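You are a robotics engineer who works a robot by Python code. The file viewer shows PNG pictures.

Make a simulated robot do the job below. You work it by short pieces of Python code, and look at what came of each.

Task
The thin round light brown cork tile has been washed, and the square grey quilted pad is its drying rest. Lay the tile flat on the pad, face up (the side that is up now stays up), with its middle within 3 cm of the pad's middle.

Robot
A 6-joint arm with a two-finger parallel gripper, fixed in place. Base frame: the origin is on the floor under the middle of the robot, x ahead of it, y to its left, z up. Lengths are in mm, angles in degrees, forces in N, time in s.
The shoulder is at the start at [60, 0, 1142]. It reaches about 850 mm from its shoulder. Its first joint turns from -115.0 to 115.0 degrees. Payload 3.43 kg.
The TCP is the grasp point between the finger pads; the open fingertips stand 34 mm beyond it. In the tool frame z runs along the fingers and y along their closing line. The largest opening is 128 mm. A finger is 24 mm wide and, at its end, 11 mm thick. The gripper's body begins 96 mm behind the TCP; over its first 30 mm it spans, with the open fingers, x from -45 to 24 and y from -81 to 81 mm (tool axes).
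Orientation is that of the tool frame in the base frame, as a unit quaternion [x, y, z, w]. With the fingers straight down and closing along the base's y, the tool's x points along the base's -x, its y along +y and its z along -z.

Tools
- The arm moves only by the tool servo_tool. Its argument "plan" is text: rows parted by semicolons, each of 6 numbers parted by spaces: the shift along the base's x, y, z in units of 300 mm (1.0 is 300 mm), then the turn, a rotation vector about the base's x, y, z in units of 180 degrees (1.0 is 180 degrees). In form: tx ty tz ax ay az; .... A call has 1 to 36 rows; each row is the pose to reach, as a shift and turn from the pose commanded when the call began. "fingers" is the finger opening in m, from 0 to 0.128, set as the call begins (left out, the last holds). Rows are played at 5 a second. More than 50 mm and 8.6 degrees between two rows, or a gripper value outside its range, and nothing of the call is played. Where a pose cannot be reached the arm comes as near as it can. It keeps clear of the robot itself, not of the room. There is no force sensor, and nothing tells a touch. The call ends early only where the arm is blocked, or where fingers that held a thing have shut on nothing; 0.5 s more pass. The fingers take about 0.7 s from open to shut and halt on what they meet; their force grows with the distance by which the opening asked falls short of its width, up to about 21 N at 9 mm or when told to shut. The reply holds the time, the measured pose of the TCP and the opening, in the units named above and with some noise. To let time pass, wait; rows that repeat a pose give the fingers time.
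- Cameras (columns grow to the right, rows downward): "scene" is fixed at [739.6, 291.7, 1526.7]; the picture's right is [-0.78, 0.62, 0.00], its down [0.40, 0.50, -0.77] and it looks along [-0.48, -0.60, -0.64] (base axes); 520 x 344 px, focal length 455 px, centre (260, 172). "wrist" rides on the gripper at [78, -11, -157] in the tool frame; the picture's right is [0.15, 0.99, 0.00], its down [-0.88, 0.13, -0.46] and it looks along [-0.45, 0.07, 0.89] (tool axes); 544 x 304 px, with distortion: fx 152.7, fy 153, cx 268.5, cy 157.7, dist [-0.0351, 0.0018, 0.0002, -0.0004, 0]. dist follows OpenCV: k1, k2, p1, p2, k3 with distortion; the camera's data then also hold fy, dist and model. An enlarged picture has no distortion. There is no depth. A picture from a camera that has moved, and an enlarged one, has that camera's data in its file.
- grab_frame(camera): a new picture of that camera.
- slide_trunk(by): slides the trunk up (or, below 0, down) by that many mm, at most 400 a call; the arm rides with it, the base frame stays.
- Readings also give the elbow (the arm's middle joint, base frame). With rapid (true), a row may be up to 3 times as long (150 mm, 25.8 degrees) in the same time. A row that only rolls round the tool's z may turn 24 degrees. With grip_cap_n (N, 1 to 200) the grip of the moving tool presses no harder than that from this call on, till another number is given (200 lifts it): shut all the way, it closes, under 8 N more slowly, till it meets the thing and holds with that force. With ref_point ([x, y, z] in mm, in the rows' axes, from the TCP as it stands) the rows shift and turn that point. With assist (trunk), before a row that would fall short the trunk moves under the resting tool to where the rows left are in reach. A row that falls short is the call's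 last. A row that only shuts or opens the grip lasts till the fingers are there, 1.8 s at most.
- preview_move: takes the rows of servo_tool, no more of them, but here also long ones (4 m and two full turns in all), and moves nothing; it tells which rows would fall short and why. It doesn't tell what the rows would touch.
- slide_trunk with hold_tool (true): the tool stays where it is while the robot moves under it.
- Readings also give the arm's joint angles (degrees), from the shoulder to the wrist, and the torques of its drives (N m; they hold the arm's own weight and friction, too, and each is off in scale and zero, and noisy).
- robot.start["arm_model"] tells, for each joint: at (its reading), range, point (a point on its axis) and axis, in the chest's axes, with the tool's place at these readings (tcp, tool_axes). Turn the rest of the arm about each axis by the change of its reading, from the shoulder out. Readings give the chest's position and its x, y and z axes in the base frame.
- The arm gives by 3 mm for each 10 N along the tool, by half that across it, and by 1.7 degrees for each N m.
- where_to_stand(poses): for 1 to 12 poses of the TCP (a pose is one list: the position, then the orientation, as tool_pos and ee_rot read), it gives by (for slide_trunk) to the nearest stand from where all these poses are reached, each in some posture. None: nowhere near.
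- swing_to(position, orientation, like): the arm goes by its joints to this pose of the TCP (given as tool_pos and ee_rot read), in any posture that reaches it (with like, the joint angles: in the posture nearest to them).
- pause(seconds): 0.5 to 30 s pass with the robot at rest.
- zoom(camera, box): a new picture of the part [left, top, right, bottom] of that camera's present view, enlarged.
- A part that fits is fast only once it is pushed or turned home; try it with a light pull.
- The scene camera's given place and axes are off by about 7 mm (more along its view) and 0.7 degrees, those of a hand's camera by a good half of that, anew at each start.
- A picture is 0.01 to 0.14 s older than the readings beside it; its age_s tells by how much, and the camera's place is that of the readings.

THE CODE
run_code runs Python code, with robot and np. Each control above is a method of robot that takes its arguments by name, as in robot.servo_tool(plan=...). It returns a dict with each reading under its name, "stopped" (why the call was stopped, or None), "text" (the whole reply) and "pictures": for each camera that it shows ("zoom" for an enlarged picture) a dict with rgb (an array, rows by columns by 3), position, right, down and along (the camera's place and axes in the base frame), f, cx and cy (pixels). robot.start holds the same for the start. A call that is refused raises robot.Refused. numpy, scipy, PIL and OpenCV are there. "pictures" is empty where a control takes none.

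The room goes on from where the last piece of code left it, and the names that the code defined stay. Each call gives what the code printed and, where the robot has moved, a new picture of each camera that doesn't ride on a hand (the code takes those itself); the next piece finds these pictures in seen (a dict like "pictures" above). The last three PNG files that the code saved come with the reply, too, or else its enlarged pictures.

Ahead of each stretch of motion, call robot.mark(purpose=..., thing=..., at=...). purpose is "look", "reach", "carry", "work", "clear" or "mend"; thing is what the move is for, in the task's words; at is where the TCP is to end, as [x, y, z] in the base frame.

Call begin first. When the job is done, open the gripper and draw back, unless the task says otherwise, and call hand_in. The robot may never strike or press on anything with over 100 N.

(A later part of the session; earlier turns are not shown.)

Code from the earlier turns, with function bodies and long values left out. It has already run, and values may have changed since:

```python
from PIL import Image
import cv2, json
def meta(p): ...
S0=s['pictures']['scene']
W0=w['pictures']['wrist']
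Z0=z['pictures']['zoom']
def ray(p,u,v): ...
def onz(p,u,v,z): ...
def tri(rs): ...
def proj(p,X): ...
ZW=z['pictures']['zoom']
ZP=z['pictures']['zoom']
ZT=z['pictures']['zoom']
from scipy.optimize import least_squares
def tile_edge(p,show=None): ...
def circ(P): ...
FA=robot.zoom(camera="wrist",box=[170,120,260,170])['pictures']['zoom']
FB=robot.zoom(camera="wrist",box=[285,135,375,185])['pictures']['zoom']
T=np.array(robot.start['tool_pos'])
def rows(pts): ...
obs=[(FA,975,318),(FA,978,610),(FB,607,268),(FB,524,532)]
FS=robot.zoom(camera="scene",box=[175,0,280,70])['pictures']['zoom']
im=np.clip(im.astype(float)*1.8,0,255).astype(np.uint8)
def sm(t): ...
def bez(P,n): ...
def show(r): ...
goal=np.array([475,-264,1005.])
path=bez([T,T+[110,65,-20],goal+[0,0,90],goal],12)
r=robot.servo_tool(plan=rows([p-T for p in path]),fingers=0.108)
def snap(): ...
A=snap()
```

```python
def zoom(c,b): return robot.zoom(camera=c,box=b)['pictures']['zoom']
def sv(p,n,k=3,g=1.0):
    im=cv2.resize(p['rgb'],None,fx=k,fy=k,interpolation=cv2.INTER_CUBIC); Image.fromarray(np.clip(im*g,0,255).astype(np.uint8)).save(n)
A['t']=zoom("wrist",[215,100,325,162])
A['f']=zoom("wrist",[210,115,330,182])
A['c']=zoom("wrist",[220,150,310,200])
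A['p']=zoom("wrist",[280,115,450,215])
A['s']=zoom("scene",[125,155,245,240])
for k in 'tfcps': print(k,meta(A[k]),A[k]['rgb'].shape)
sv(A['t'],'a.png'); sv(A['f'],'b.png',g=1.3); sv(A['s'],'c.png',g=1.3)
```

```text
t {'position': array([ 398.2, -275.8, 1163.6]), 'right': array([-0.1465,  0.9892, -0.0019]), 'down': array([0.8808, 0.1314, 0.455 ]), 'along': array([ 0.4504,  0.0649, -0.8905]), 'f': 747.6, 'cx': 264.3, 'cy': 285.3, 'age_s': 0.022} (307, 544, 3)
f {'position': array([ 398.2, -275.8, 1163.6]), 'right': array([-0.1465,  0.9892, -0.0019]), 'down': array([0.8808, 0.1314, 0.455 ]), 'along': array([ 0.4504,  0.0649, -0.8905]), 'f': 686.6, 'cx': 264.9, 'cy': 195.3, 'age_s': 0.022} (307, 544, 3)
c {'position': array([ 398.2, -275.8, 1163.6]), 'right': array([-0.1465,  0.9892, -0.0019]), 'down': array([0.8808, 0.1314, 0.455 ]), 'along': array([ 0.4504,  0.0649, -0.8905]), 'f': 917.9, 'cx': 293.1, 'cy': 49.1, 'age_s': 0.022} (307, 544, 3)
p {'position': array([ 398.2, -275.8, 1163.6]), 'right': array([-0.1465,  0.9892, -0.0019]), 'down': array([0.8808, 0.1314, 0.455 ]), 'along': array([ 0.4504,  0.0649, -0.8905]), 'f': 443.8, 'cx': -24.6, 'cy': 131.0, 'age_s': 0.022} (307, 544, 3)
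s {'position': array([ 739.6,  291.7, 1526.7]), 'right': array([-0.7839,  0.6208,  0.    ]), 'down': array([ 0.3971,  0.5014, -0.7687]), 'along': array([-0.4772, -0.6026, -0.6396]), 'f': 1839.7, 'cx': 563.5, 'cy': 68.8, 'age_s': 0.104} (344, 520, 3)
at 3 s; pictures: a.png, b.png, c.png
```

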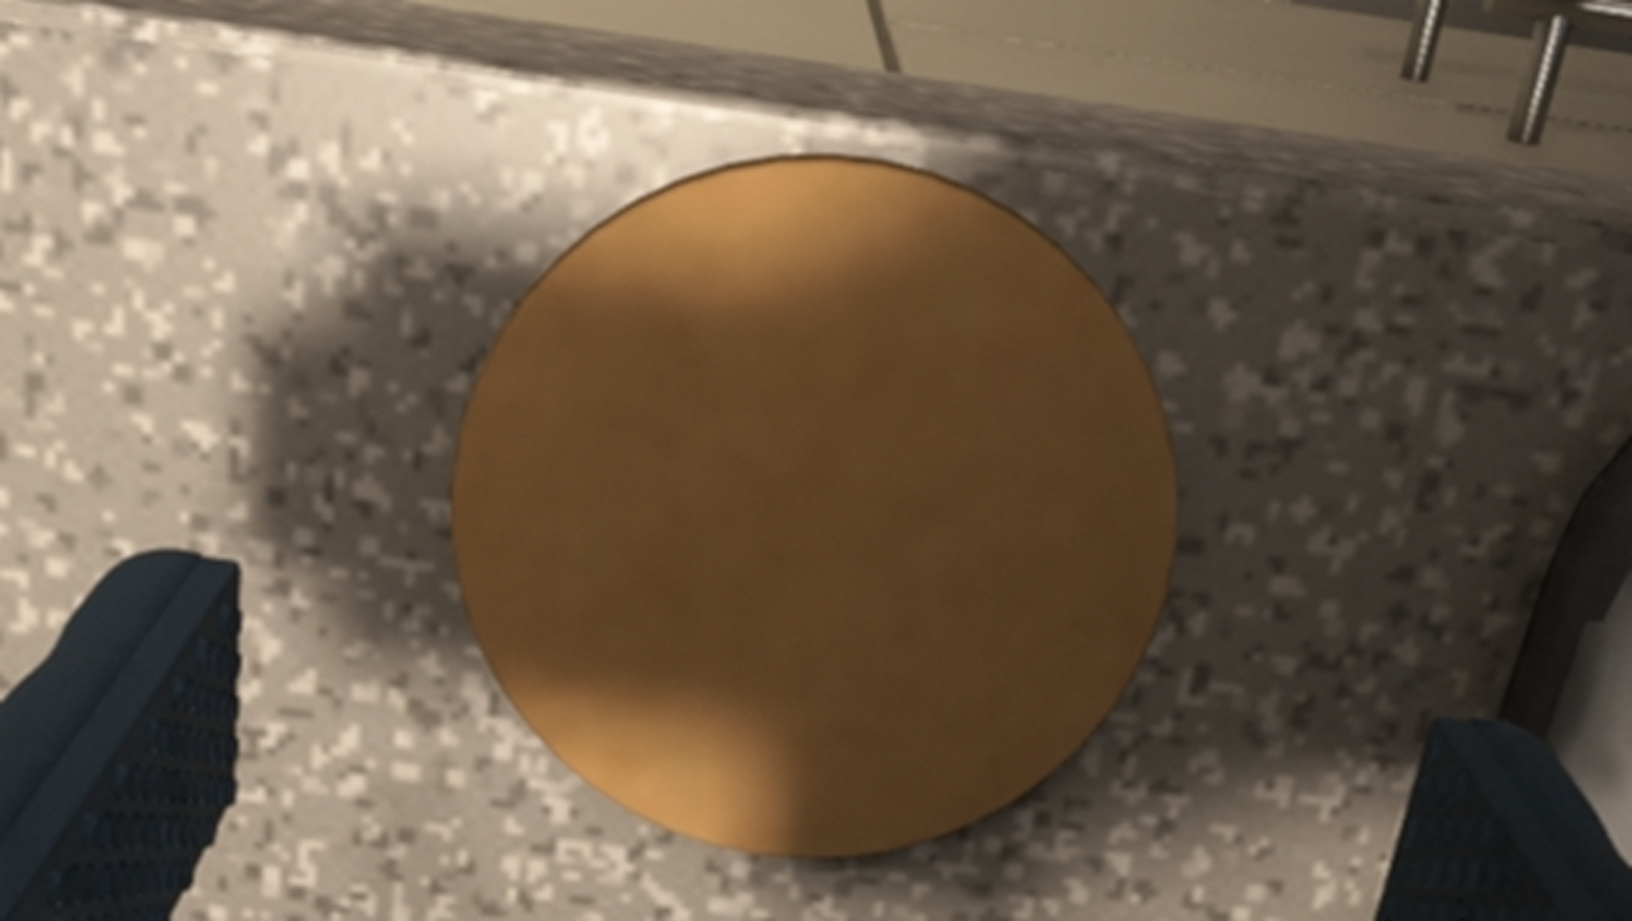

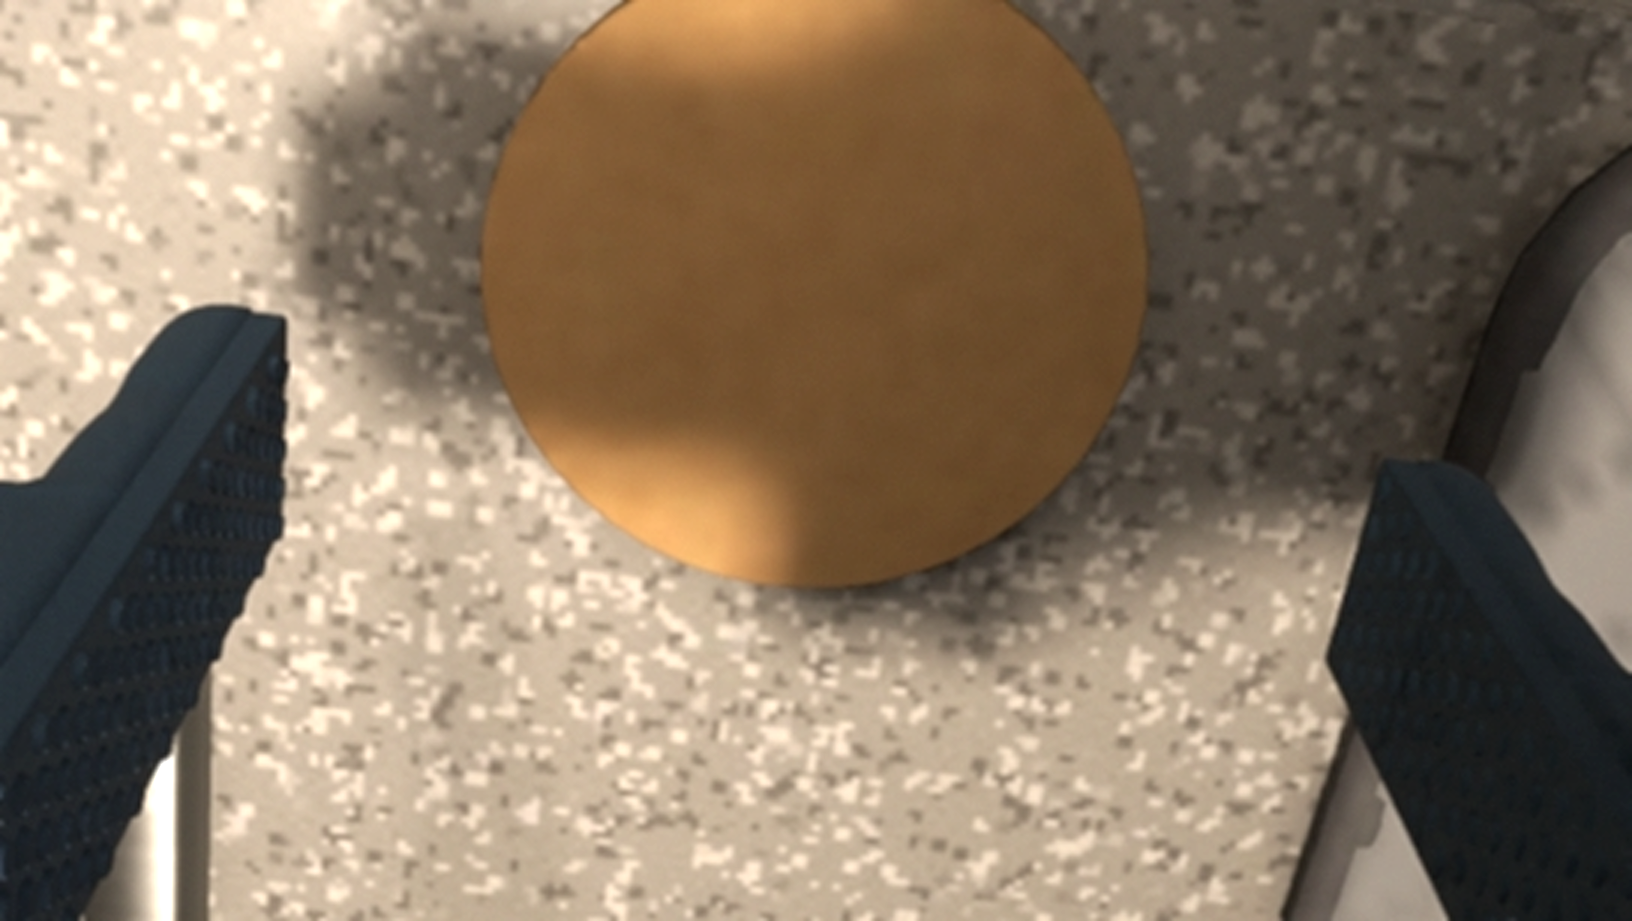

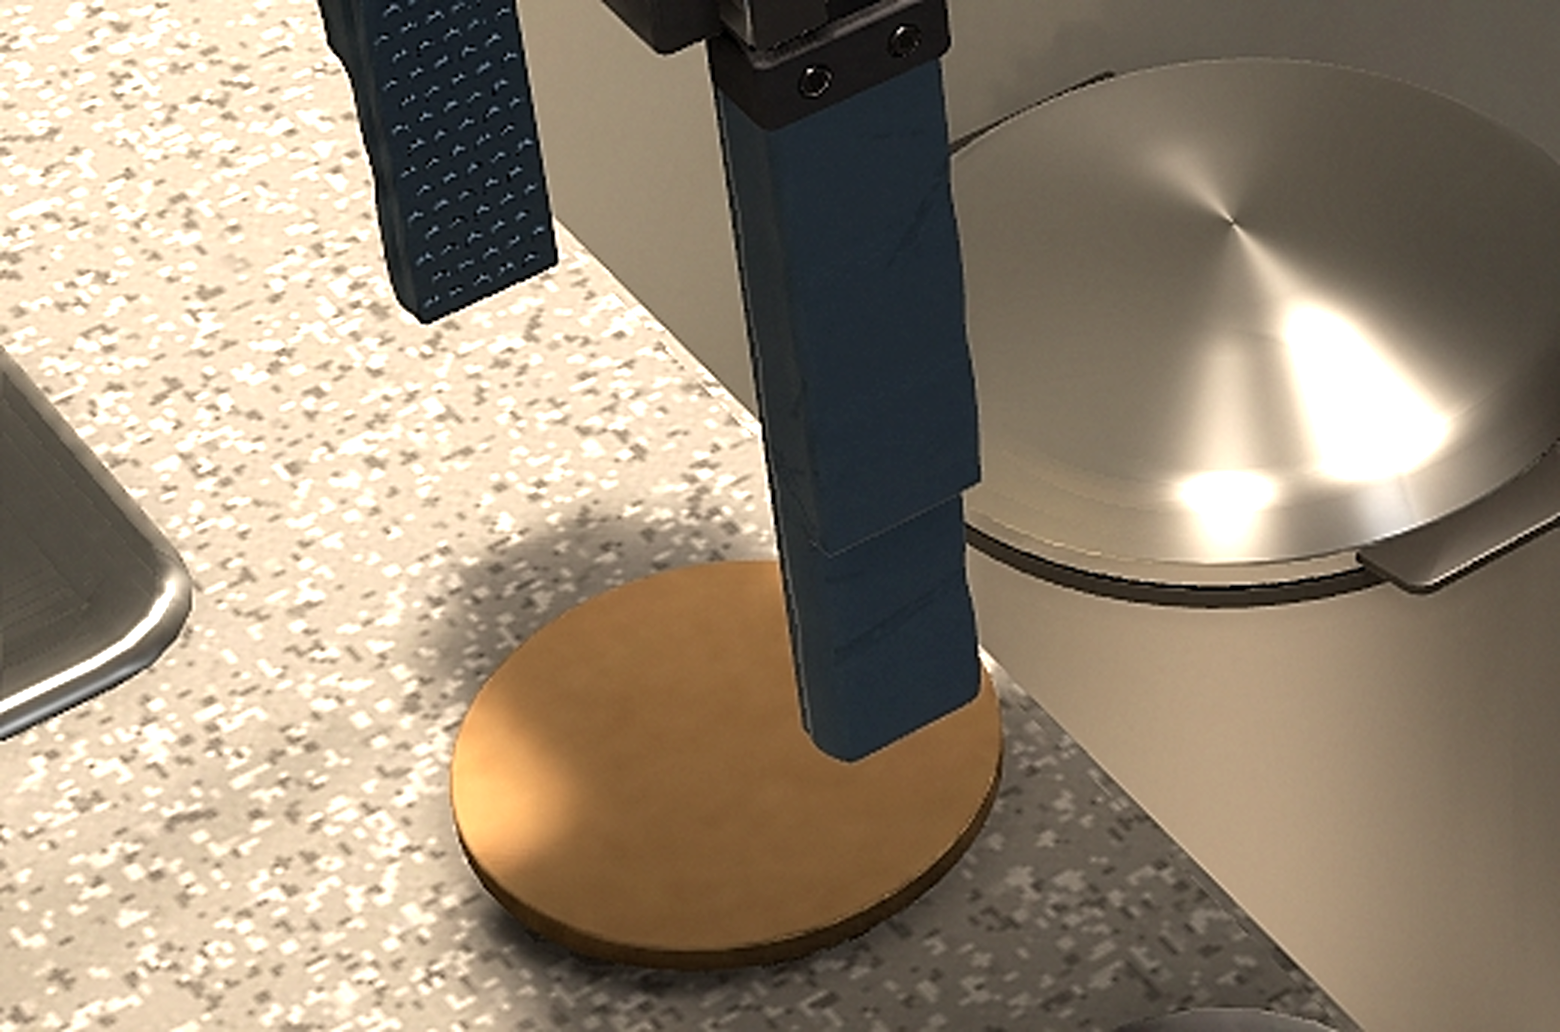

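```python
from scipy.spatial.transform import Rotation as Ro
from scipy.ndimage import map_coordinates, gaussian_filter
def edge2(p,c,zz,R=41.5,span=4,angs=None):
    # subpixel edge of tile by colour saturation along radial lines (silhouette)
    im=gaussian_filter(p['rgb'].astype(float),(0.7,0.7,0)); s=(im[...,0]-im[...,2])/(im[...,0]+im[...,2]+10)
    out=[]
    for a in (np.radians(np.arange(0,360,5)) if angs is None else np.radians(angs)):
        rr=np.linspace(R-span,R+span,81); X=np.c_[c[0]+rr*np.cos(a),c[1]+rr*np.sin(a),np.full(81,zz)]
        q=proj(p,X)
        if q.min()<1 or q[:,0].max()>s.shape[1]-2 or q[:,1].max()>s.shape[0]-2: continue
        v=map_coordinates(im[...,0]-im[...,2],[q[:,1],q[:,0]],order=1); g=gaussian_filter(np.gradient(v),2); i=np.argmin(g)
        out.append(q[i])
    return np.array(out)
E={'ZW':(ZW,edge2(ZW,(479.7,-260.8),920)),'At':(A['t'],edge2(A['t'],onz(A['t'],815/3,520/3,920),920,span=6)),'ZT':(ZT,edge2(ZT,(483.8,-270.3),920))}
for zz in (910,915,920,925):
    for k,(p,e) in E.items():
        P=np.array([onz(p,u,v,zz) for u,v in e]); print(zz,k,circ(P))
T1=np.array(r['tool_pos'])
obs1=[(A['f'],286,318),(A['f'],283,537),(A['f'],1385,460),(A['f'],1326,657)]
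for dz in (31,34,37):
    print(dz,[(onz(p,u/3,v/3,T1[2]-dz)-T1).round(1) for p,u,v in obs1])
```

```text
910 ZW (array([ 486.30528023, -257.66444618,   42.59824862]), np.float64(0.15053920199385182))
910 At (array([ 483.6568074 , -261.25574557,   42.89795171]), np.float64(0.09288817791789539))
910 ZT (array([ 479.63190263, -279.45689267,   42.56153329]), np.float64(0.08581311298482777))
915 ZW (array([ 482.87690802, -259.25152256,   42.10240136]), np.float64(0.1487838239597571))
915 At (array([ 481.97192378, -261.54250653,   42.05224927]), np.float64(0.09105676574315298))
915 ZT (array([ 481.73962858, -274.82612119,   42.21646208]), np.float64(0.08511716262327337))
920 ZW (array([ 479.44853373, -260.83860017,   41.60655297]), np.float64(0.1470285502051132))
920 At (array([ 480.28704058, -261.82926719,   41.20654363]), np.float64(0.08922535516550367))
920 ZT (array([ 483.84735472, -270.19535012,   41.8713908 ]), np.float64(0.08442121920959006))
925 ZW (array([ 476.02015735, -262.42567904,   41.11070344]), np.float64(0.14527338011121121))
925 At (array([ 478.6021578 , -262.11602754,   40.36083476]), np.float64(0.08739394612287109))
925 ZT (array([ 485.95508104, -265.56457945,   41.52631946]), np.float64(0.0837252826412933))
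31 [array([ -4.5, -51.1, -31. ]), array([ 19.1, -50.6, -31. ]), array([ -5.6,  57.5, -31. ]), array([ 17. ,  57.6, -31. ])]
34 [array([ -3.3, -51.8, -34. ]), array([ 20.6, -51.2, -34. ]), array([ -4.5,  58.6, -34. ]), array([ 18.5,  58.7, -34. ])]
37 [array([ -2.1, -52.4, -37. ]), array([ 22.2, -51.8, -37. ]), array([ -3.3,  59.7, -37. ]), array([ 20. ,  59.8, -37. ])]
at 3 s; pictures: none, as the robot has not moved
```

```python
def ortho(p,zz,x0=425,x1=620,y0=-400,y1=-150,res=0.25):
    xs=np.arange(x0,x1,res); ys=np.arange(y0,y1,res); X,Y=np.meshgrid(xs,ys,indexing='ij')
    P=np.stack([X,Y,np.full_like(X,zz)],-1)-p['position']
    d=P@p['along']; u=p['cx']+p['f']*(P@p['right'])/d; v=p['cy']+p['f']*(P@p['down'])/d
    g=np.log(cv2.cvtColor(p['rgb'],cv2.COLOR_RGB2GRAY).astype(np.float32)+10)
    o=cv2.remap(g,u.astype(np.float32),v.astype(np.float32),cv2.INTER_CUBIC,borderMode=cv2.BORDER_REPLICATE)
    ok=(u>2)&(v>2)&(u<g.shape[1]-3)&(v<g.shape[0]-3)
    rgb=p['rgb'].astype(float); sat=(rgb[...,0]-rgb[...,2])/(rgb[...,0]+rgb[...,2]+1)
    sm_=cv2.remap(gaussian_filter(sat,1.5).astype(np.float32),u.astype(np.float32),v.astype(np.float32),cv2.INTER_LINEAR)
    ok&=(sm_>0.03)&(sm_<0.25)
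    return (gaussian_filter(o,2)-gaussian_filter(o,12)).astype(np.float32),ok,xs,ys
def match(pa,pb,zz,S=20,h=28,thr=0.75,step=40):
    a,oa,xs,ys=ortho(pa,zz); b,ob,_,_=ortho(pb,zz); out=[]
    for i in range(h+S,a.shape[0]-h-S,step):
        for j in range(h+S,a.shape[1]-h-S,step):
            if xs[i]<446 or ys[j]>-190 or (xs[i]>515 and ys[j]<-330): continue
            if not oa[i-h:i+h+1,j-h:j+h+1].all(): continue
            c=cv2.matchTemplate(b[i-h-S:i+h+S+1,j-h-S:j+h+S+1],a[i-h:i+h+1,j-h:j+h+1],cv2.TM_CCOEFF_NORMED)
            m,n=np.unravel_index(c.argmax(),c.shape)
            if c[m,n]<thr or m in(0,2*S) or n in (0,2*S): continue
            ii,jj=i+m-S,j+n-S
            if not ob[ii-h:ii+h+1,jj-h:jj+h+1].all(): continue
            dm=.5*(c[m-1,n]-c[m+1,n])/(c[m-1,n]-2*c[m,n]+c[m+1,n]); dn=.5*(c[m,n-1]-c[m,n+1])/(c[m,n-1]-2*c[m,n]+c[m,n+1])
            Pa=[xs[i],ys[j],zz]; Pb=[xs[ii]+dm*.25,ys[jj]+dn*.25,zz]
            out.append((*proj(pa,np.array(Pa))[0],*proj(pb,np.array(Pb))[0],Pb[0]-Pa[0],Pb[1]-Pa[1]))
    out=np.array(out)
    if len(out): print(len(out),np.median(out[:,4:],0),out[:,4:].std(0))
    else: print('none')
    return out
M=[]
for (ka,pa),(kb,pb),S in [((1,A['f']),(0,ZW),20),((1,A['t']),(0,ZW),20),((1,A['c']),(0,ZW),20),((1,A['f']),('s',Z0),72),((1,A['t']),('s',Z0),72),((1,A['c']),('s',Z0),72)]:
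    m=match(pa,pb,913,S=S)
    if len(m): M.append((ka,pa,kb,pb,m))
```

```text
88 [0.15229548 1.53885125] [0.28203357 0.22265347]
34 [-0.39369999  1.49749071] [0.24600244 0.28289974]
86 [0.21874698 1.48576913] [0.15902643 0.18374564]
52 [  2.76896334 -10.54299229] [0.52152436 0.86969191]
32 [  2.37196067 -10.52313358] [0.55991232 0.97204808]
27 [  2.96287705 -10.65344045] [0.25096078 0.46416693]
at 3 s; pictures: none, as the robot has not moved
```

```python
poses={0:T.copy(),1:T1.copy()}; gaps={0:128.2,1:108.0}
FO=[(0,FA,975,318,-1,-1),(0,FA,978,610,1,-1),(0,FB,607,268,-1,1),(0,FB,524,532,1,1),
    (1,A['f'],286,318,-1,-1),(1,A['f'],283,537,1,-1),(1,A['f'],1385,460,-1,1),(1,A['f'],1326,657,1,1)]
SO=[(0,FS,440,570,1,-1),(0,FS,582,526,-1,-1),(0,FS,1018,912,1,1),(1,A['s'],424,324,1,-1),(1,A['s'],558,263,-1,-1),(1,A['s'],803,728,1,1)]
EO=[(0,)+E['ZW'],(1,)+E['At'],('s',)+E['ZT']]
W0p=W0
Wp={0:W0,1:A['w']}
def Rof(p):
    R=np.stack([p['right'],p['down'],p['along']],1); U,_,V=np.linalg.svd(R); return U@V
Rn=Rof(W0); Cn=W0['position']-T
def BA(verbose=True):
    n=len(poses)
    def un(x):
        return dict(w=x[0:6],s=x[6:12],tile=x[12:16],zc=x[16],g=x[17],hw=x[18],fx=x[19],pe=x[20:].reshape(n,6))
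    def tool(k,d):
        R=Ro.from_rotvec(np.radians(d['pe'][k,3:])).as_matrix()@Rof(Wp[k])@Rn.T
        return Wp[k]['position']-Rof(Wp[k])@Rn.T@Cn+d['pe'][k,:3],R
    def cam(k,d):
        if k=='s': return S0['position']+d['s'][:3],Ro.from_rotvec(np.radians(d['s'][3:])).as_matrix()@Rof(S0)
        t,R=tool(k,d); return t+R@(Cn+d['w'][:3]),R@Ro.from_rotvec(np.radians(d['w'][3:])).as_matrix()@Rn
    def bp(k,p,uv,zz,d):
        o,R=cam(k,d); D=np.c_[(uv[:,0]+.5-p['cx'])/p['f'],(uv[:,1]+.5-p['cy'])/p['f'],np.ones(len(uv))]@R.T
        return o+D*((zz-o[2])/D[:,2])[:,None]
    def res(x):
        d=un(x); o=[d['w'][:3]/3,d['w'][3:]/.4,d['s'][:3]/7,d['s'][3:]/.6,[d['g']/.7,(d['hw']-12)/.5,d['fx']/1.0],(d['pe'][:,:3]/.5).ravel(),(d['pe'][:,3:]/.12).ravel()]
        for lst,sc in ((FO,0),(SO,1)):
            for k,p,u,v,sx,sy in lst:
                t,R=tool(k,d); X=t+R@np.array([d['fx']+sx*d['hw'],sy*(gaps[k]+d['g'])/2,-34])
                c,Rc=cam('s' if sc else k,d); q=Rc.T@(X-c)
                o.append((np.array([p['cx'],p['cy']])+p['f']*q[:2]/q[2]-np.array([u,v])/3)/1.0)
        for k,p,e in EO:
            P=bp(k,p,e,d['tile'][2],d); o.append((np.hypot(*(P[:,:2]-d['tile'][:2]).T)-d['tile'][3])/.6)
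        for ka,pa,kb,pb,m in M:
            o.append(((bp(ka,pa,m[:,:2],d['zc'],d)-bp(kb,pb,m[:,2:4],d['zc'],d))[:,:2]/.3).ravel())
        return np.concatenate(o)
    x0=np.zeros(20+6*n); x0[12:17]=[476,-264,918,42,913]; x0[18]=12
    s=least_squares(res,x0,loss='soft_l1',f_scale=2.5); d=un(s.x); C=np.linalg.inv(s.jac.T@s.jac); sd=un(np.sqrt(np.diag(C)))
    for k in d: print(k,np.round(d[k],2),'+-',np.round(sd[k],2))
    print('cost',s.cost,len(s.fun)); print(s.fun[15+6*n:15+6*n+2*len(FO)+2*len(SO)].round(1))
    for k in poses: print('tool',k,tool(k,d)[0].round(2),Ro.from_matrix(tool(k,d)[1]).as_rotvec(degrees=True).round(2))
    return d,cam,tool,bp
d,cam,tool,bp=BA()
```

```text
w [-6.76 -3.58 -0.89  0.07  0.28 -0.59] +- [1.09 0.43 0.49 0.1  0.1  0.08]
s [-6.2   0.51 -7.8   0.04  0.24 -0.24] +- [1.9  1.61 1.38 0.05 0.05 0.1 ]
tile [ 473.71 -265.68  915.39   41.75] +- [1.12 0.45 0.54 0.1 ]
zc 909.97 +- 0.54
g 1.13 +- 0.33
hw 11.75 +- 0.09
fx 0.7 +- 1.02
pe [[ 0.17  0.17  0.15 -0.04  0.06  0.03]
 [-0.14 -0.17 -0.11  0.06 -0.06 -0.02]] +- [[0.44 0.43 0.42 0.08 0.09 0.08]
 [0.44 0.43 0.42 0.08 0.09 0.08]]
cost 17.931091188173852 909
[ 0.7  0.5 -0.5 -1.   0.2 -0.2  0.1  0.2  0.9  0.3  0.  -0.6 -0.8 -0.6
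 -0.7  1.3 -0.9 -0.2  0.2 -0.3  0.6  0.2 -0.7  0.1  0.3 -0.4  0.2 -0.3]
tool 0 [ 269.77 -382.03 1182.75] [-0.04  0.06  0.03]
tool 1 [ 475.45 -264.43 1006.36] [-0.06  0.08  0.02]
at 3 s; pictures: none, as the robot has not moved
```

```python
dl=np.array([-2.3,-1.3,-61.0])
robot.mark(purpose="reach",thing="cork tile",at=[473.2,-265.7,945.2])
fr=[.12,.36,.62,.82,.93,.98,1.0]
r=robot.servo_tool(plan=rows([dl*np.array([min(1,f*1.6),min(1,f*1.6),f]) for f in fr])); show(r)
B=snap()
B['f']=zoom("wrist",[210,122,330,190]); B['c']=zoom("wrist",[220,165,310,215]); B['s']=zoom("scene",[135,180,230,243])
print(meta(B['w']))
sv(B['f'],'b.png',g=1.5); sv(B['s'],'c.png',g=1.3)
```

```text
{'stopped': None, 'clock': 4.7, 'tool_pos': [472.3, -263.7, 943.7], 'ee_rot': [0.001, 1.0, 0.001, -0.001], 'gripper_width': 107.8, 'joint torques': [-0.54, -14.82, -0.52, -5.4, -0.2, -0.16, 0.12], 'joint angles': [32.6, 41.6, 0.0, 83.6, 0.0, 54.9, -32.5], 'chest position': [-0.9, 0.9, 1141.9]}
{'position': array([ 395.9, -276.1, 1100.1]), 'right': array([-1.468e-01,  9.892e-01,  4.000e-04]), 'down': array([0.8812, 0.1306, 0.4544]), 'along': array([ 0.4495,  0.067 , -0.8908]), 'f': 152.7, 'cx': 268.5, 'cy': 157.7, 'fy': 153.0, 'dist': array([-0.0351,  0.0018,  0.0002, -0.0004,  0.    ]), 'model': 'radial', 'age_s': 0.036}
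at 5 s; pictures: scene, b.png, c.png
```

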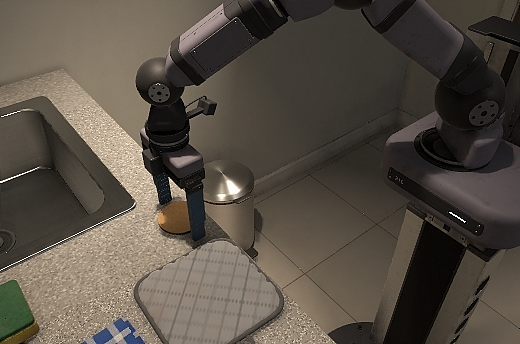

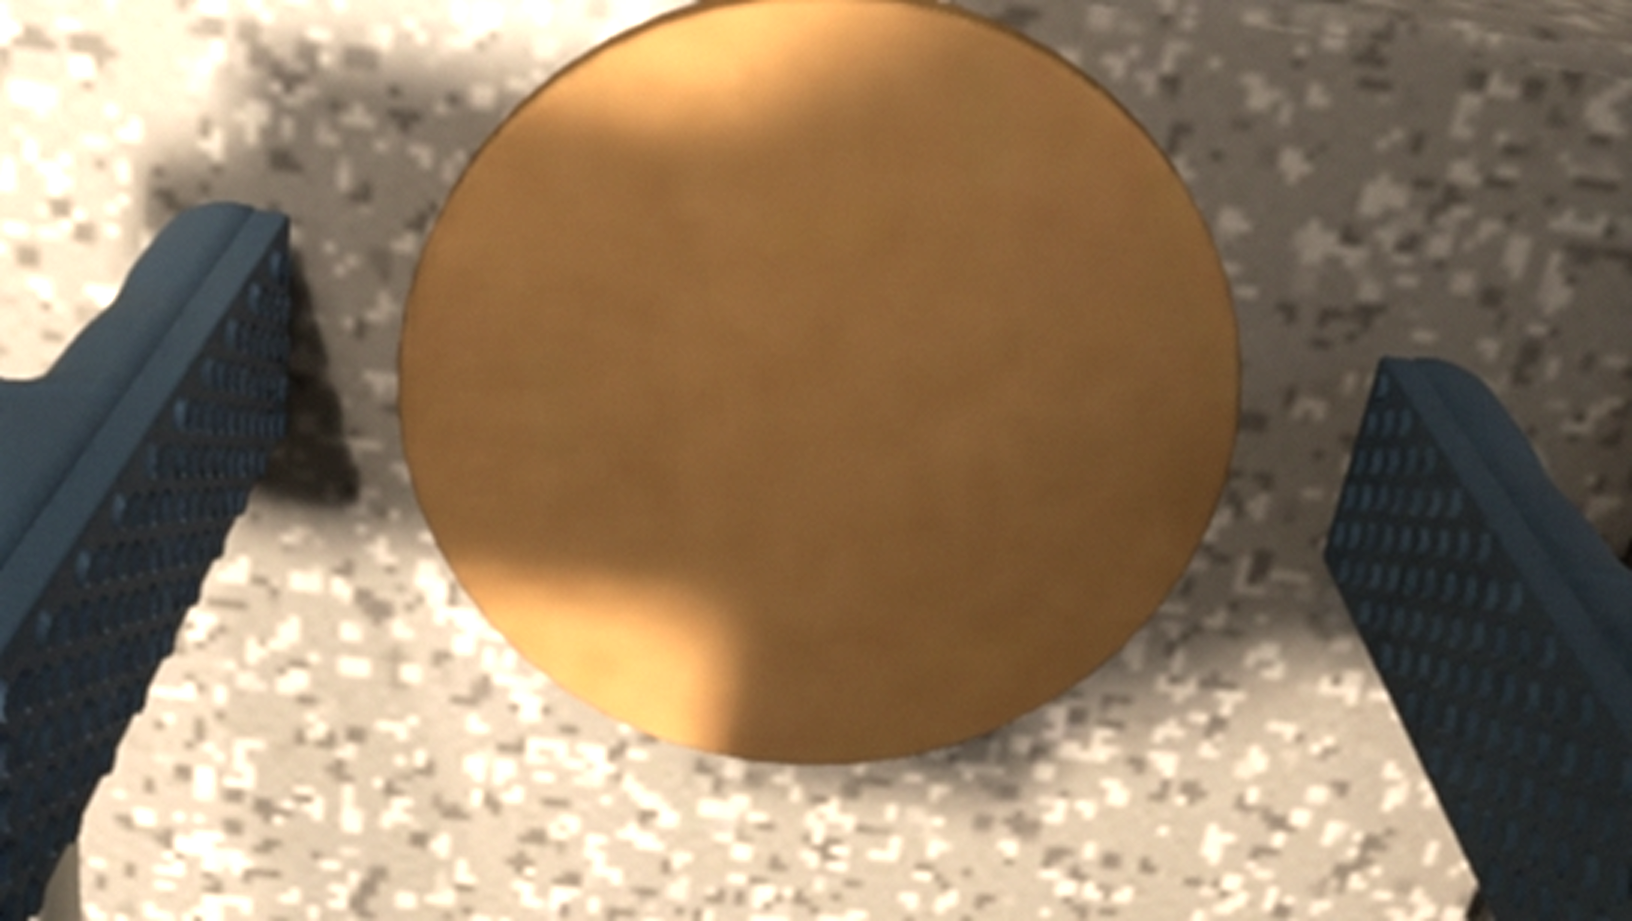

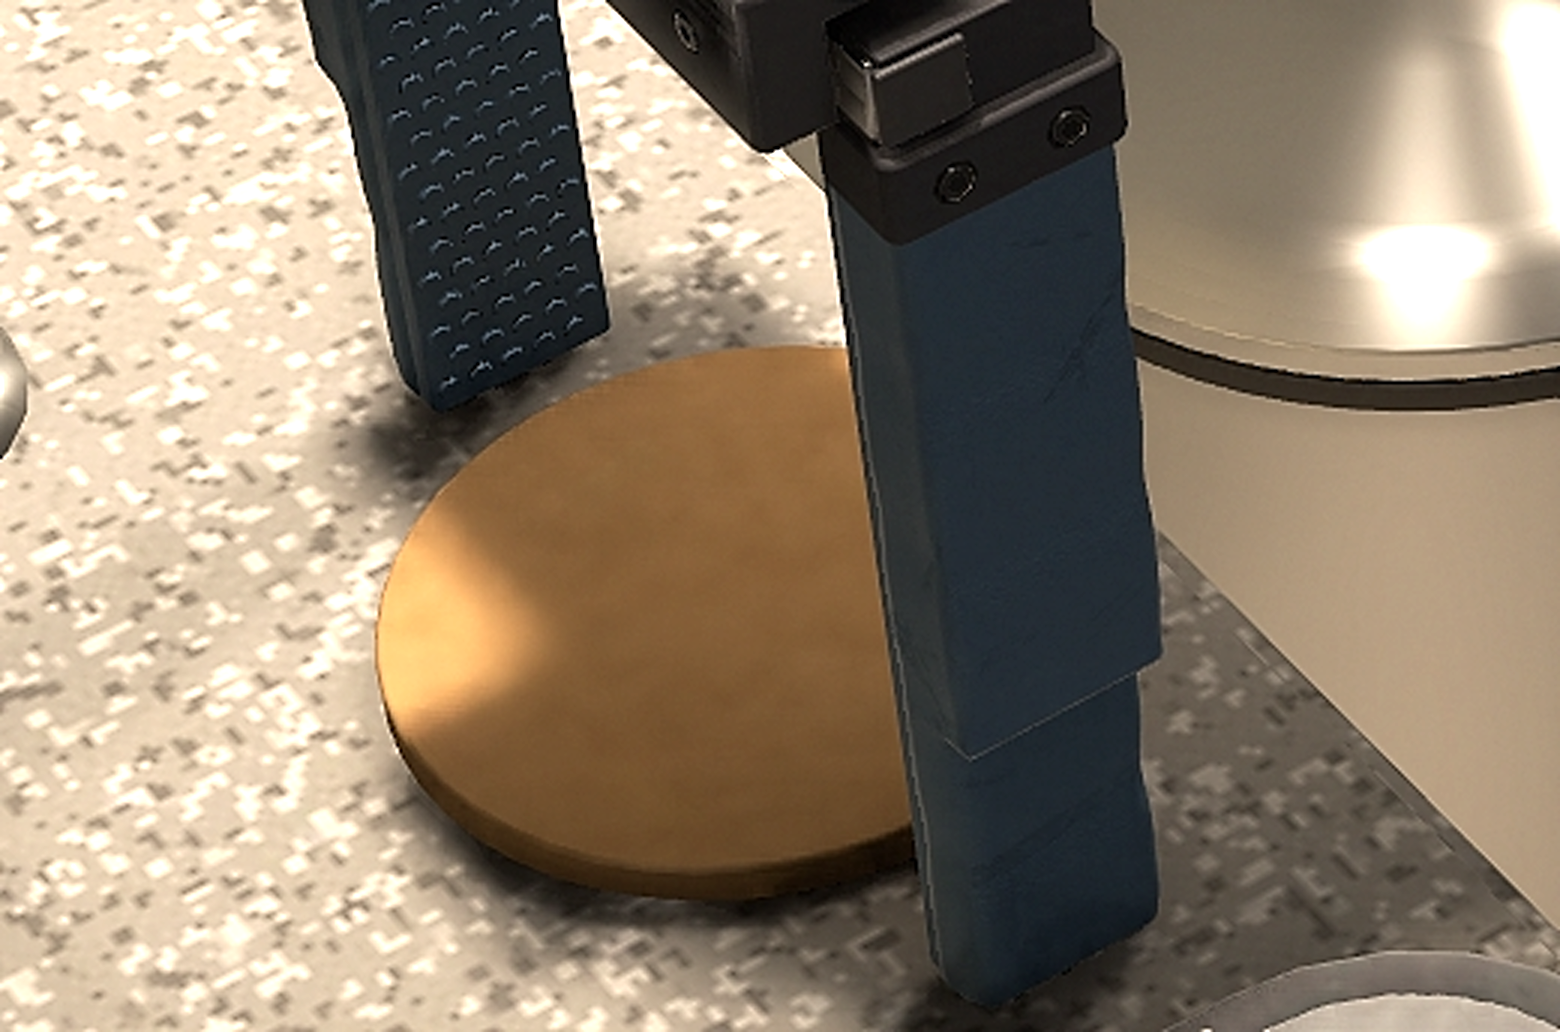

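```python
poses[2]=np.array(r['tool_pos']); gaps[2]=107.9; Wp[2]=B['w']
FO+=[(2,B['f'],288,215,-1,-1),(2,B['f'],284,434,1,-1),(2,B['f'],1383,357,-1,1),(2,B['f'],1323,555,1,1)]
SO+=[(2,B['s'],441,411,1,-1),(2,B['s'],610,329,-1,-1),(2,B['s'],931,958,1,1)]
for (ka,pa),(kb,pb),S in [((2,B['f']),(0,ZW),20),((2,B['f']),(1,A['f']),20),((2,B['c']),(1,A['c']),20),((2,B['c']),(0,ZW),20),((2,B['f']),('s',Z0),72)]:
    m=match(pa,pb,913,S=S)
    if len(m): M.append((ka,pa,kb,pb,m))
d,cam,tool,bp=BA()
t,R=tool(2,d); print('tip above counter',[(t+R@np.array([0,sy*54,-34]))[2]-d['zc'] for sy in(-1,1)])
# pad
uv=np.array([(230,430),(780,140),(1020,175),(1380,555),(1350,790),(1000,1020),(135,660),(360,1020)])/3
print(bp('s',ZP,uv,d['zc']+5,d).round(0))
sv(A['p'],'a.png')
```

```text
24 [1.5280929  1.01621951] [0.59930237 0.72586511]
22 [ 1.5527441  -0.46883337] [0.30346017 0.52308242]
73 [ 1.71223189 -0.4580825 ] [0.13790579 0.39915765]
74 [1.921579   1.04757611] [0.2920395  0.57733651]
18 [  4.11721692 -10.90347167] [0.75628293 1.40634221]
w [-6.8  -3.65 -0.48  0.07  0.3  -0.58] +- [1.07 0.38 0.43 0.09 0.09 0.07]
s [-5.42  2.63 -7.    0.04  0.23 -0.21] +- [1.69 1.36 1.26 0.05 0.05 0.09]
tile [ 474.07 -265.35  914.4    41.87] +- [1.07 0.34 0.46 0.09]
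zc 908.97 +- 0.46
g 1.38 +- 0.28
hw 11.72 +- 0.08
fx 0.68 +- 1.02
pe [[-0.05  0.04 -0.05 -0.04  0.04  0.04]
 [ 0.11  0.13 -0.76  0.08 -0.08 -0.  ]
 [-0.03 -0.18  0.91 -0.05  0.04 -0.03]] +- [[0.42 0.4  0.42 0.07 0.08 0.07]
 [0.33 0.33 0.39 0.07 0.08 0.07]
 [0.33 0.34 0.44 0.07 0.08 0.07]]
cost 29.854372792160355 1351
[ 0.8  0.4 -0.5 -1.5  0.2 -0.2  0.3 -0.1  0.9  0.2 -0.  -0.9 -0.6 -0.6
 -0.5  1.1  0.7  0.5  0.1 -0.8 -0.5 -0.4  0.1  0.8 -0.7 -0.5  0.3 -0.5
  0.6 -0.3 -0.3 -0.3  0.4 -0.7  0.4 -0.9 -2.2  0.9 -0.5 -0.2 -0.4  0.6]
tool 0 [ 269.55 -382.16 1182.55] [-0.04  0.04  0.04]
tool 1 [ 475.7  -264.13 1005.72] [-0.04  0.06  0.04]
tool 2 [ 473.1  -264.37  943.83] [-0.04  0.24  0.03]
tip above counter [np.float64(0.9039760519129914), np.float64(0.8248699438254334)]
[[ 587. -185.  914.]
 [ 465. -181.  914.]
 [ 432. -143.  914.]
 [ 435.  -28.  914.]
 [ 471.    6.  914.]
 [ 544.    3.  914.]
 [ 624. -149.  914.]
 [ 627.  -63.  914.]]
at 5 s; pictures: a.png
```

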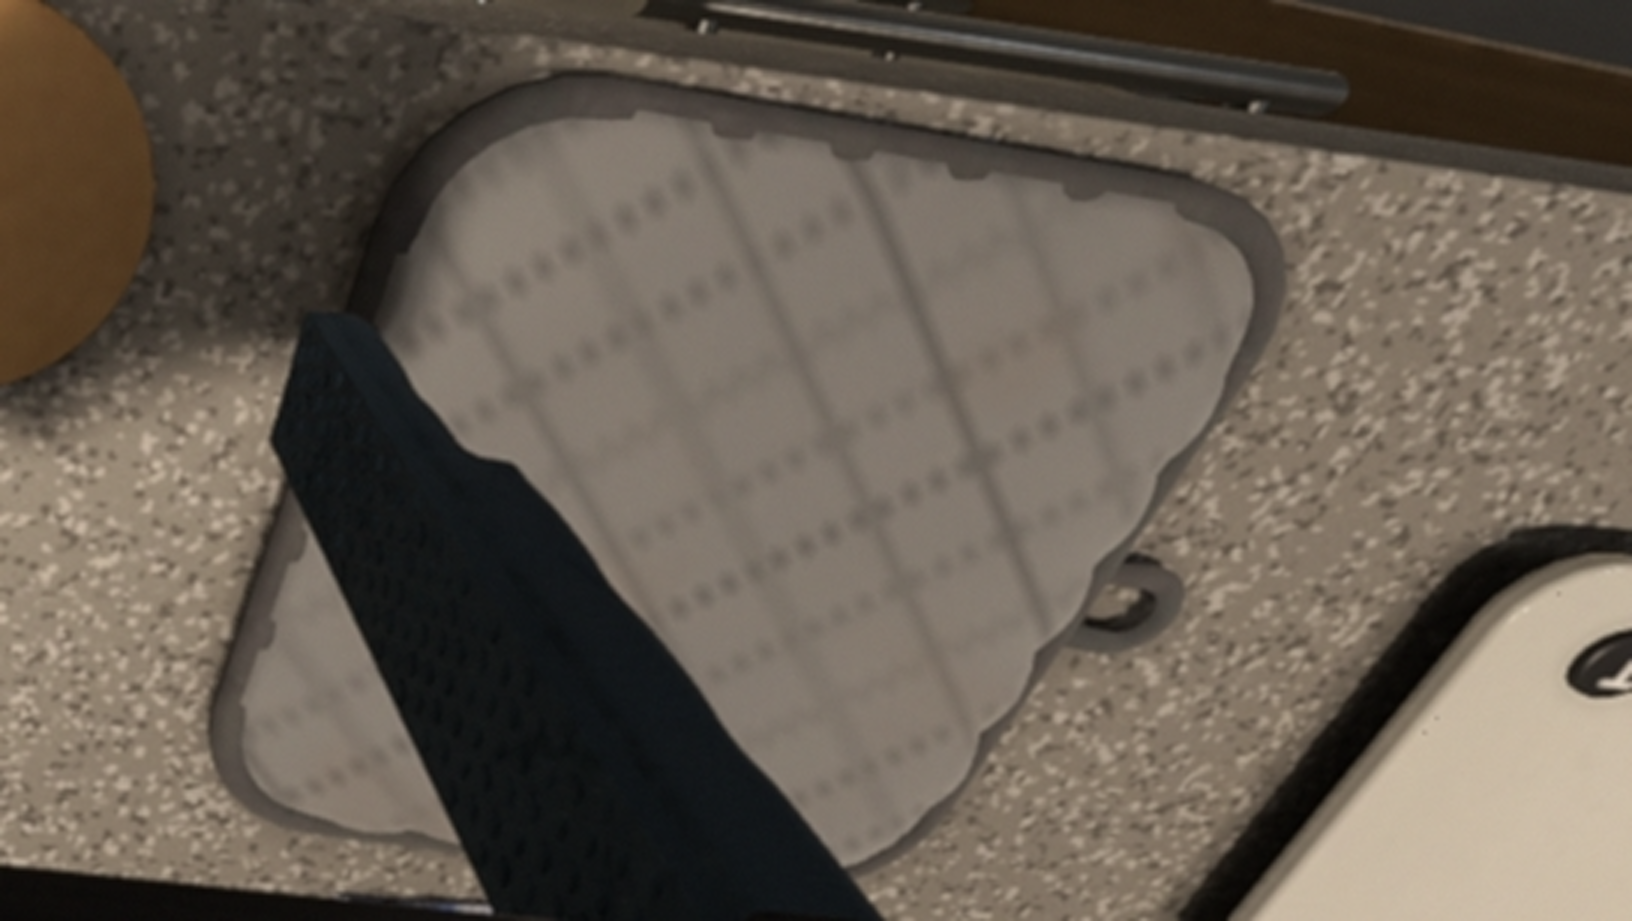

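```python
def ray2(k,p,u,v):
    o,R=cam(k,d); D=R@np.array([(u-p['cx'])/p['f'],(v-p['cy'])/p['f'],1]); return o,D/np.linalg.norm(D)
for a,b in [((1058,665),(978,462)),((930,652),(872,510)),((955,545),(835,437)),((757,308),(522,388)),((797,632),(765,568)),((1182,682),(1093,408))]:
    X,e=tri([ray2('s',ZP,a[0]/3,a[1]/3),ray2(1,A['p'],b[0]/3,b[1]/3)]); print(X.round(1),round(e[0],2))
robot.mark(purpose="reach",thing="cork tile",at=[473,-264.5,944])
r=robot.servo_tool(plan="0 0 0 0 0 0",fingers=0.0,grip_cap_n=10); show(r)
C=snap(); C['f']=zoom("wrist",[210,118,330,186]); C['s']=zoom("scene",[135,180,230,243])
sv(C['f'],'b.png',g=1.5); sv(C['s'],'c.png',g=1.3)
```

```text
[498.3 -42.5 920.9] 0.33
[513.5 -58.8 920.1] 0.48
[497.2 -74.6 920.5] 0.05
[ 495.  -142.8  920.6] 0.11
[530.1 -76.3 921.3] 0.49
[483.1 -25.8 921.2] 0.11
{'stopped': None, 'clock': 6.5, 'tool_pos': [472.3, -263.9, 943.8], 'ee_rot': [0.001, 1.0, 0.001, -0.001], 'gripper_width': 82.7, 'joint torques': [0.11, -15.31, -0.54, -5.24, -0.11, 0.0, 0.1], 'joint angles': [32.6, 41.5, 0.0, 83.6, 0.0, 54.9, -32.6], 'chest position': [-0.6, 0.7, 1141.8]}
at 7 s; pictures: scene, b.png, c.png
```

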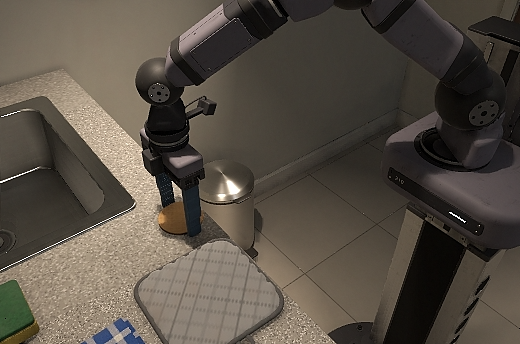

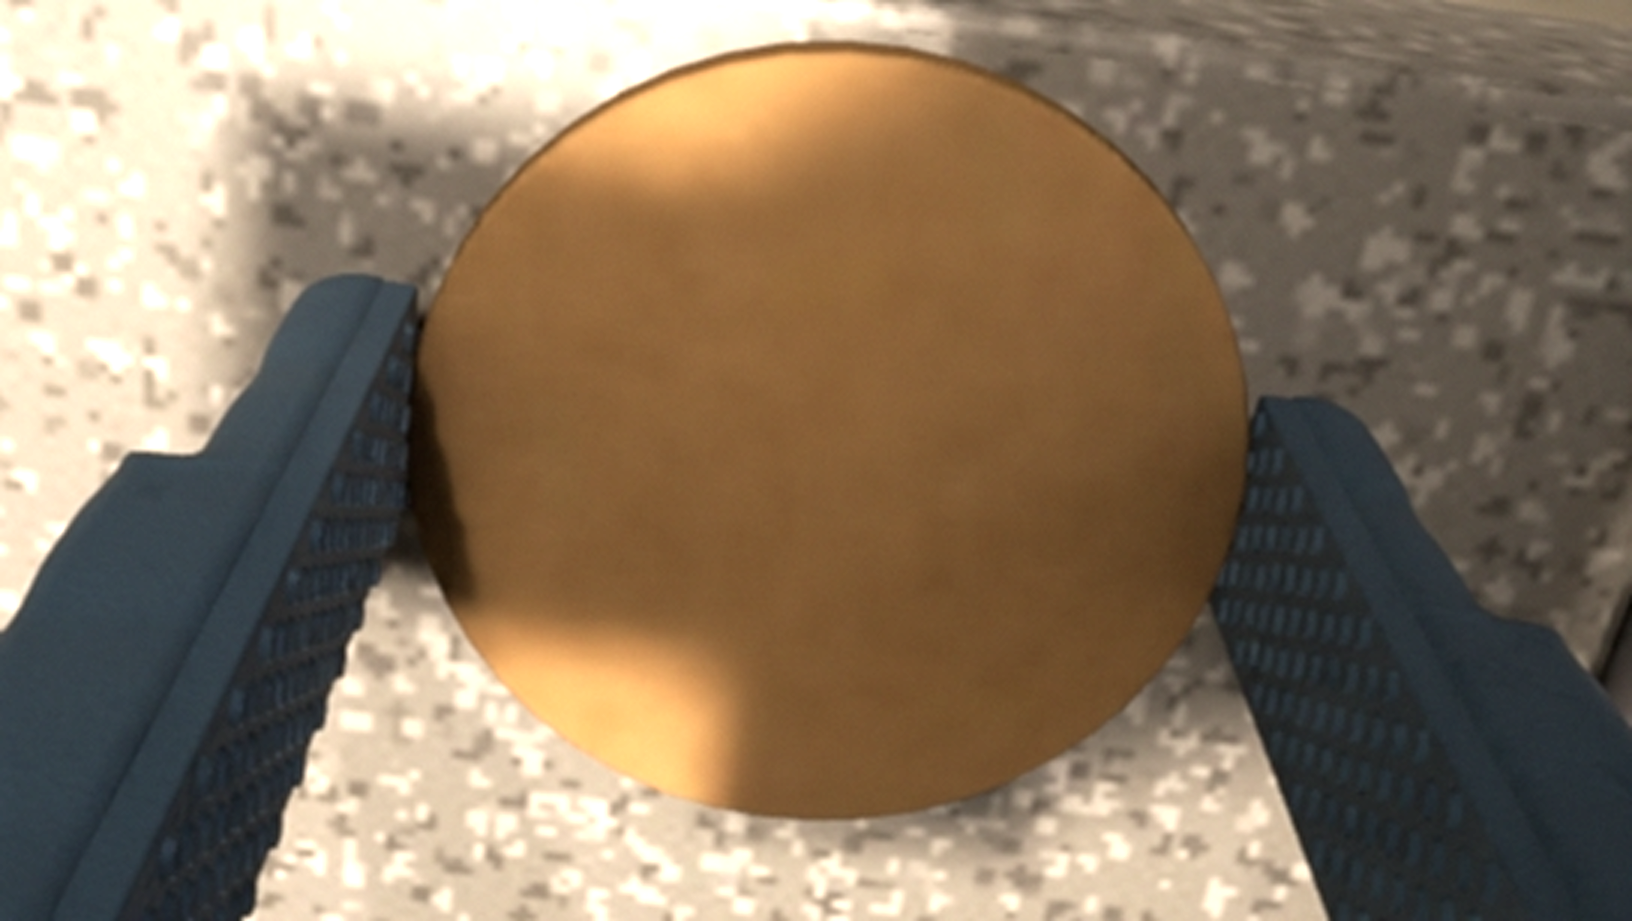

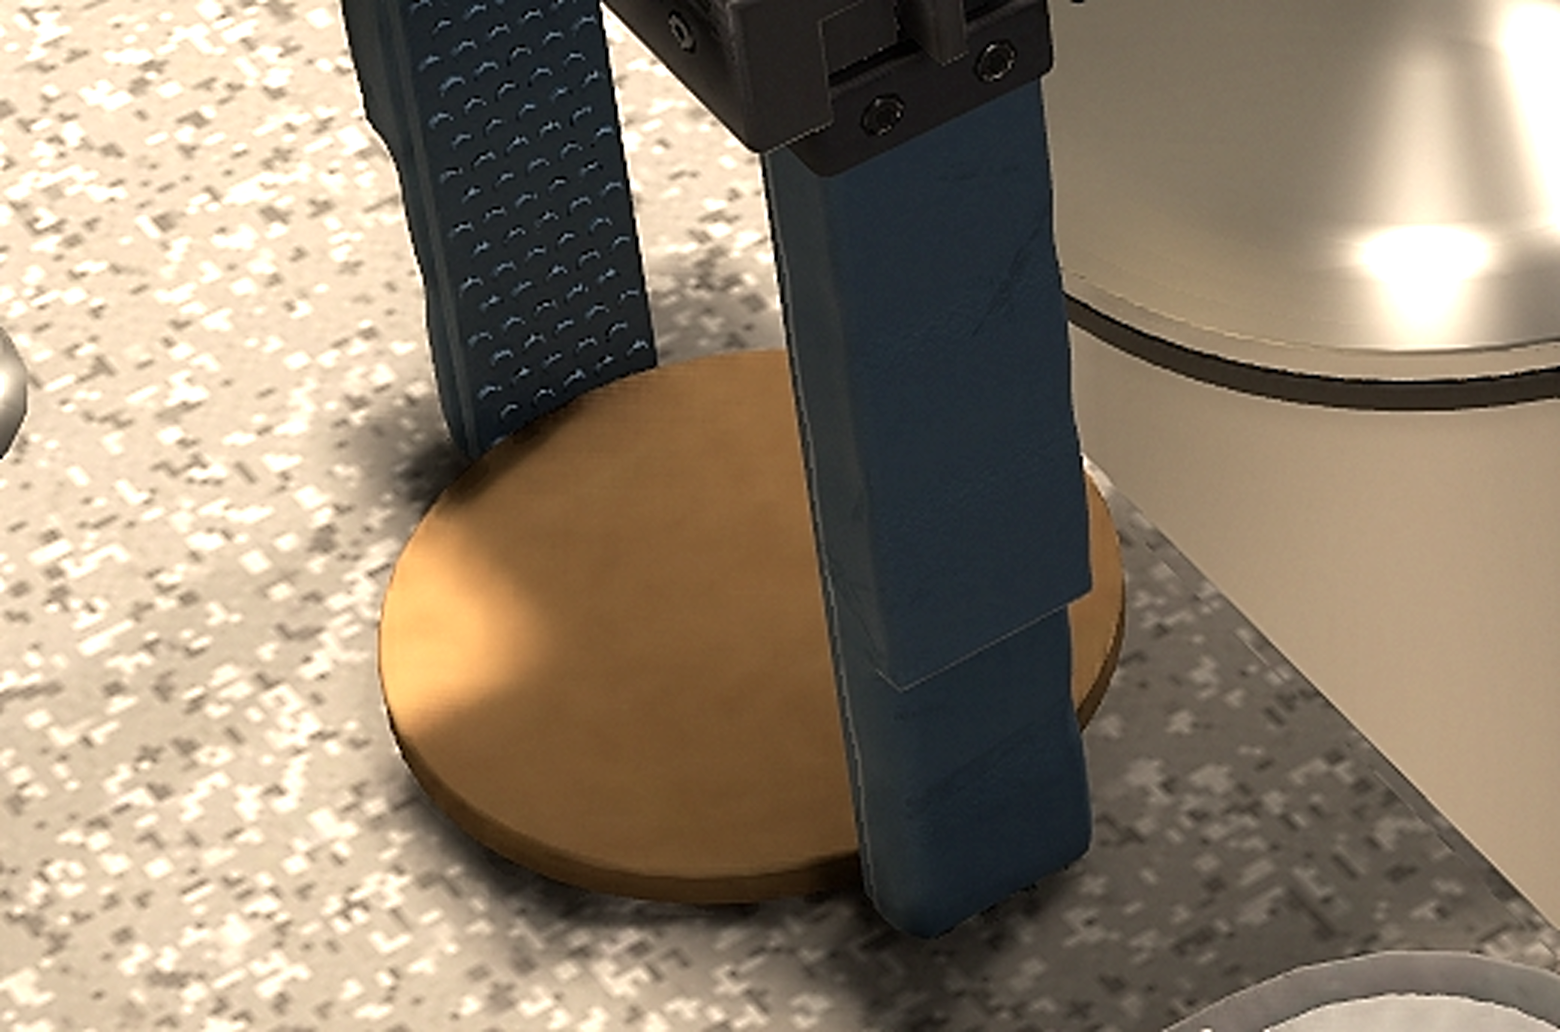

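```python
dl=np.array([55.5,175.5,24.0])
robot.mark(purpose="carry",thing="cork tile",at=[528.5,-89,956.5])
path=bez([[0,0,0],[0,0,70],[dl[0],dl[1],75],dl],15)
print(np.round(path))
r=robot.servo_tool(plan=rows(path)); show(r)
D=snap(); D['f']=zoom("wrist",[210,118,330,186]); D['p']=zoom("wrist",[150,85,390,220]); D['s']=zoom("scene",[120,225,300,344])
print(meta(D['w']))
sv(D['p'],'a.png',g=1.3);sv(D['f'],'b.png',g=1.3); sv(D['s'],'c.png',g=1.2)
```

```text
[[  0.   0.   3.]
 [  0.   1.  11.]
 [  2.   7.  22.]
 [  5.  17.  33.]
 [ 10.  33.  43.]
 [ 16.  51.  51.]
 [ 23.  72.  55.]
 [ 29.  93.  58.]
 [ 36. 114.  58.]
 [ 42. 134.  55.]
 [ 48. 151.  51.]
 [ 52. 165.  43.]
 [ 55. 173.  34.]
 [ 55. 175.  27.]
 [ 56. 176.  24.]]
{'stopped': None, 'clock': 9.9, 'tool_pos': [528.5, -89.5, 968.0], 'ee_rot': [0.001, 1.0, 0.002, -0.001], 'gripper_width': 82.7, 'joint torques': [0.04, -14.56, -0.64, -5.94, -0.11, -0.06, 0.07], 'joint angles': [10.8, 36.8, 0.0, 87.0, 0.1, 56.2, -10.7], 'chest position': [-0.5, 0.7, 1141.8]}
{'position': array([ 452. , -100. , 1123.5]), 'right': array([-1.450e-01,  9.894e-01,  7.000e-04]), 'down': array([0.8804, 0.1286, 0.4565]), 'along': array([ 0.4516,  0.0668, -0.8897]), 'f': 152.7, 'cx': 268.5, 'cy': 157.7, 'fy': 153.0, 'dist': array([-0.0351,  0.0018,  0.0002, -0.0004,  0.    ]), 'model': 'radial', 'age_s': 0.035}
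at 10 s; pictures: scene, a.png, b.png, c.png
```

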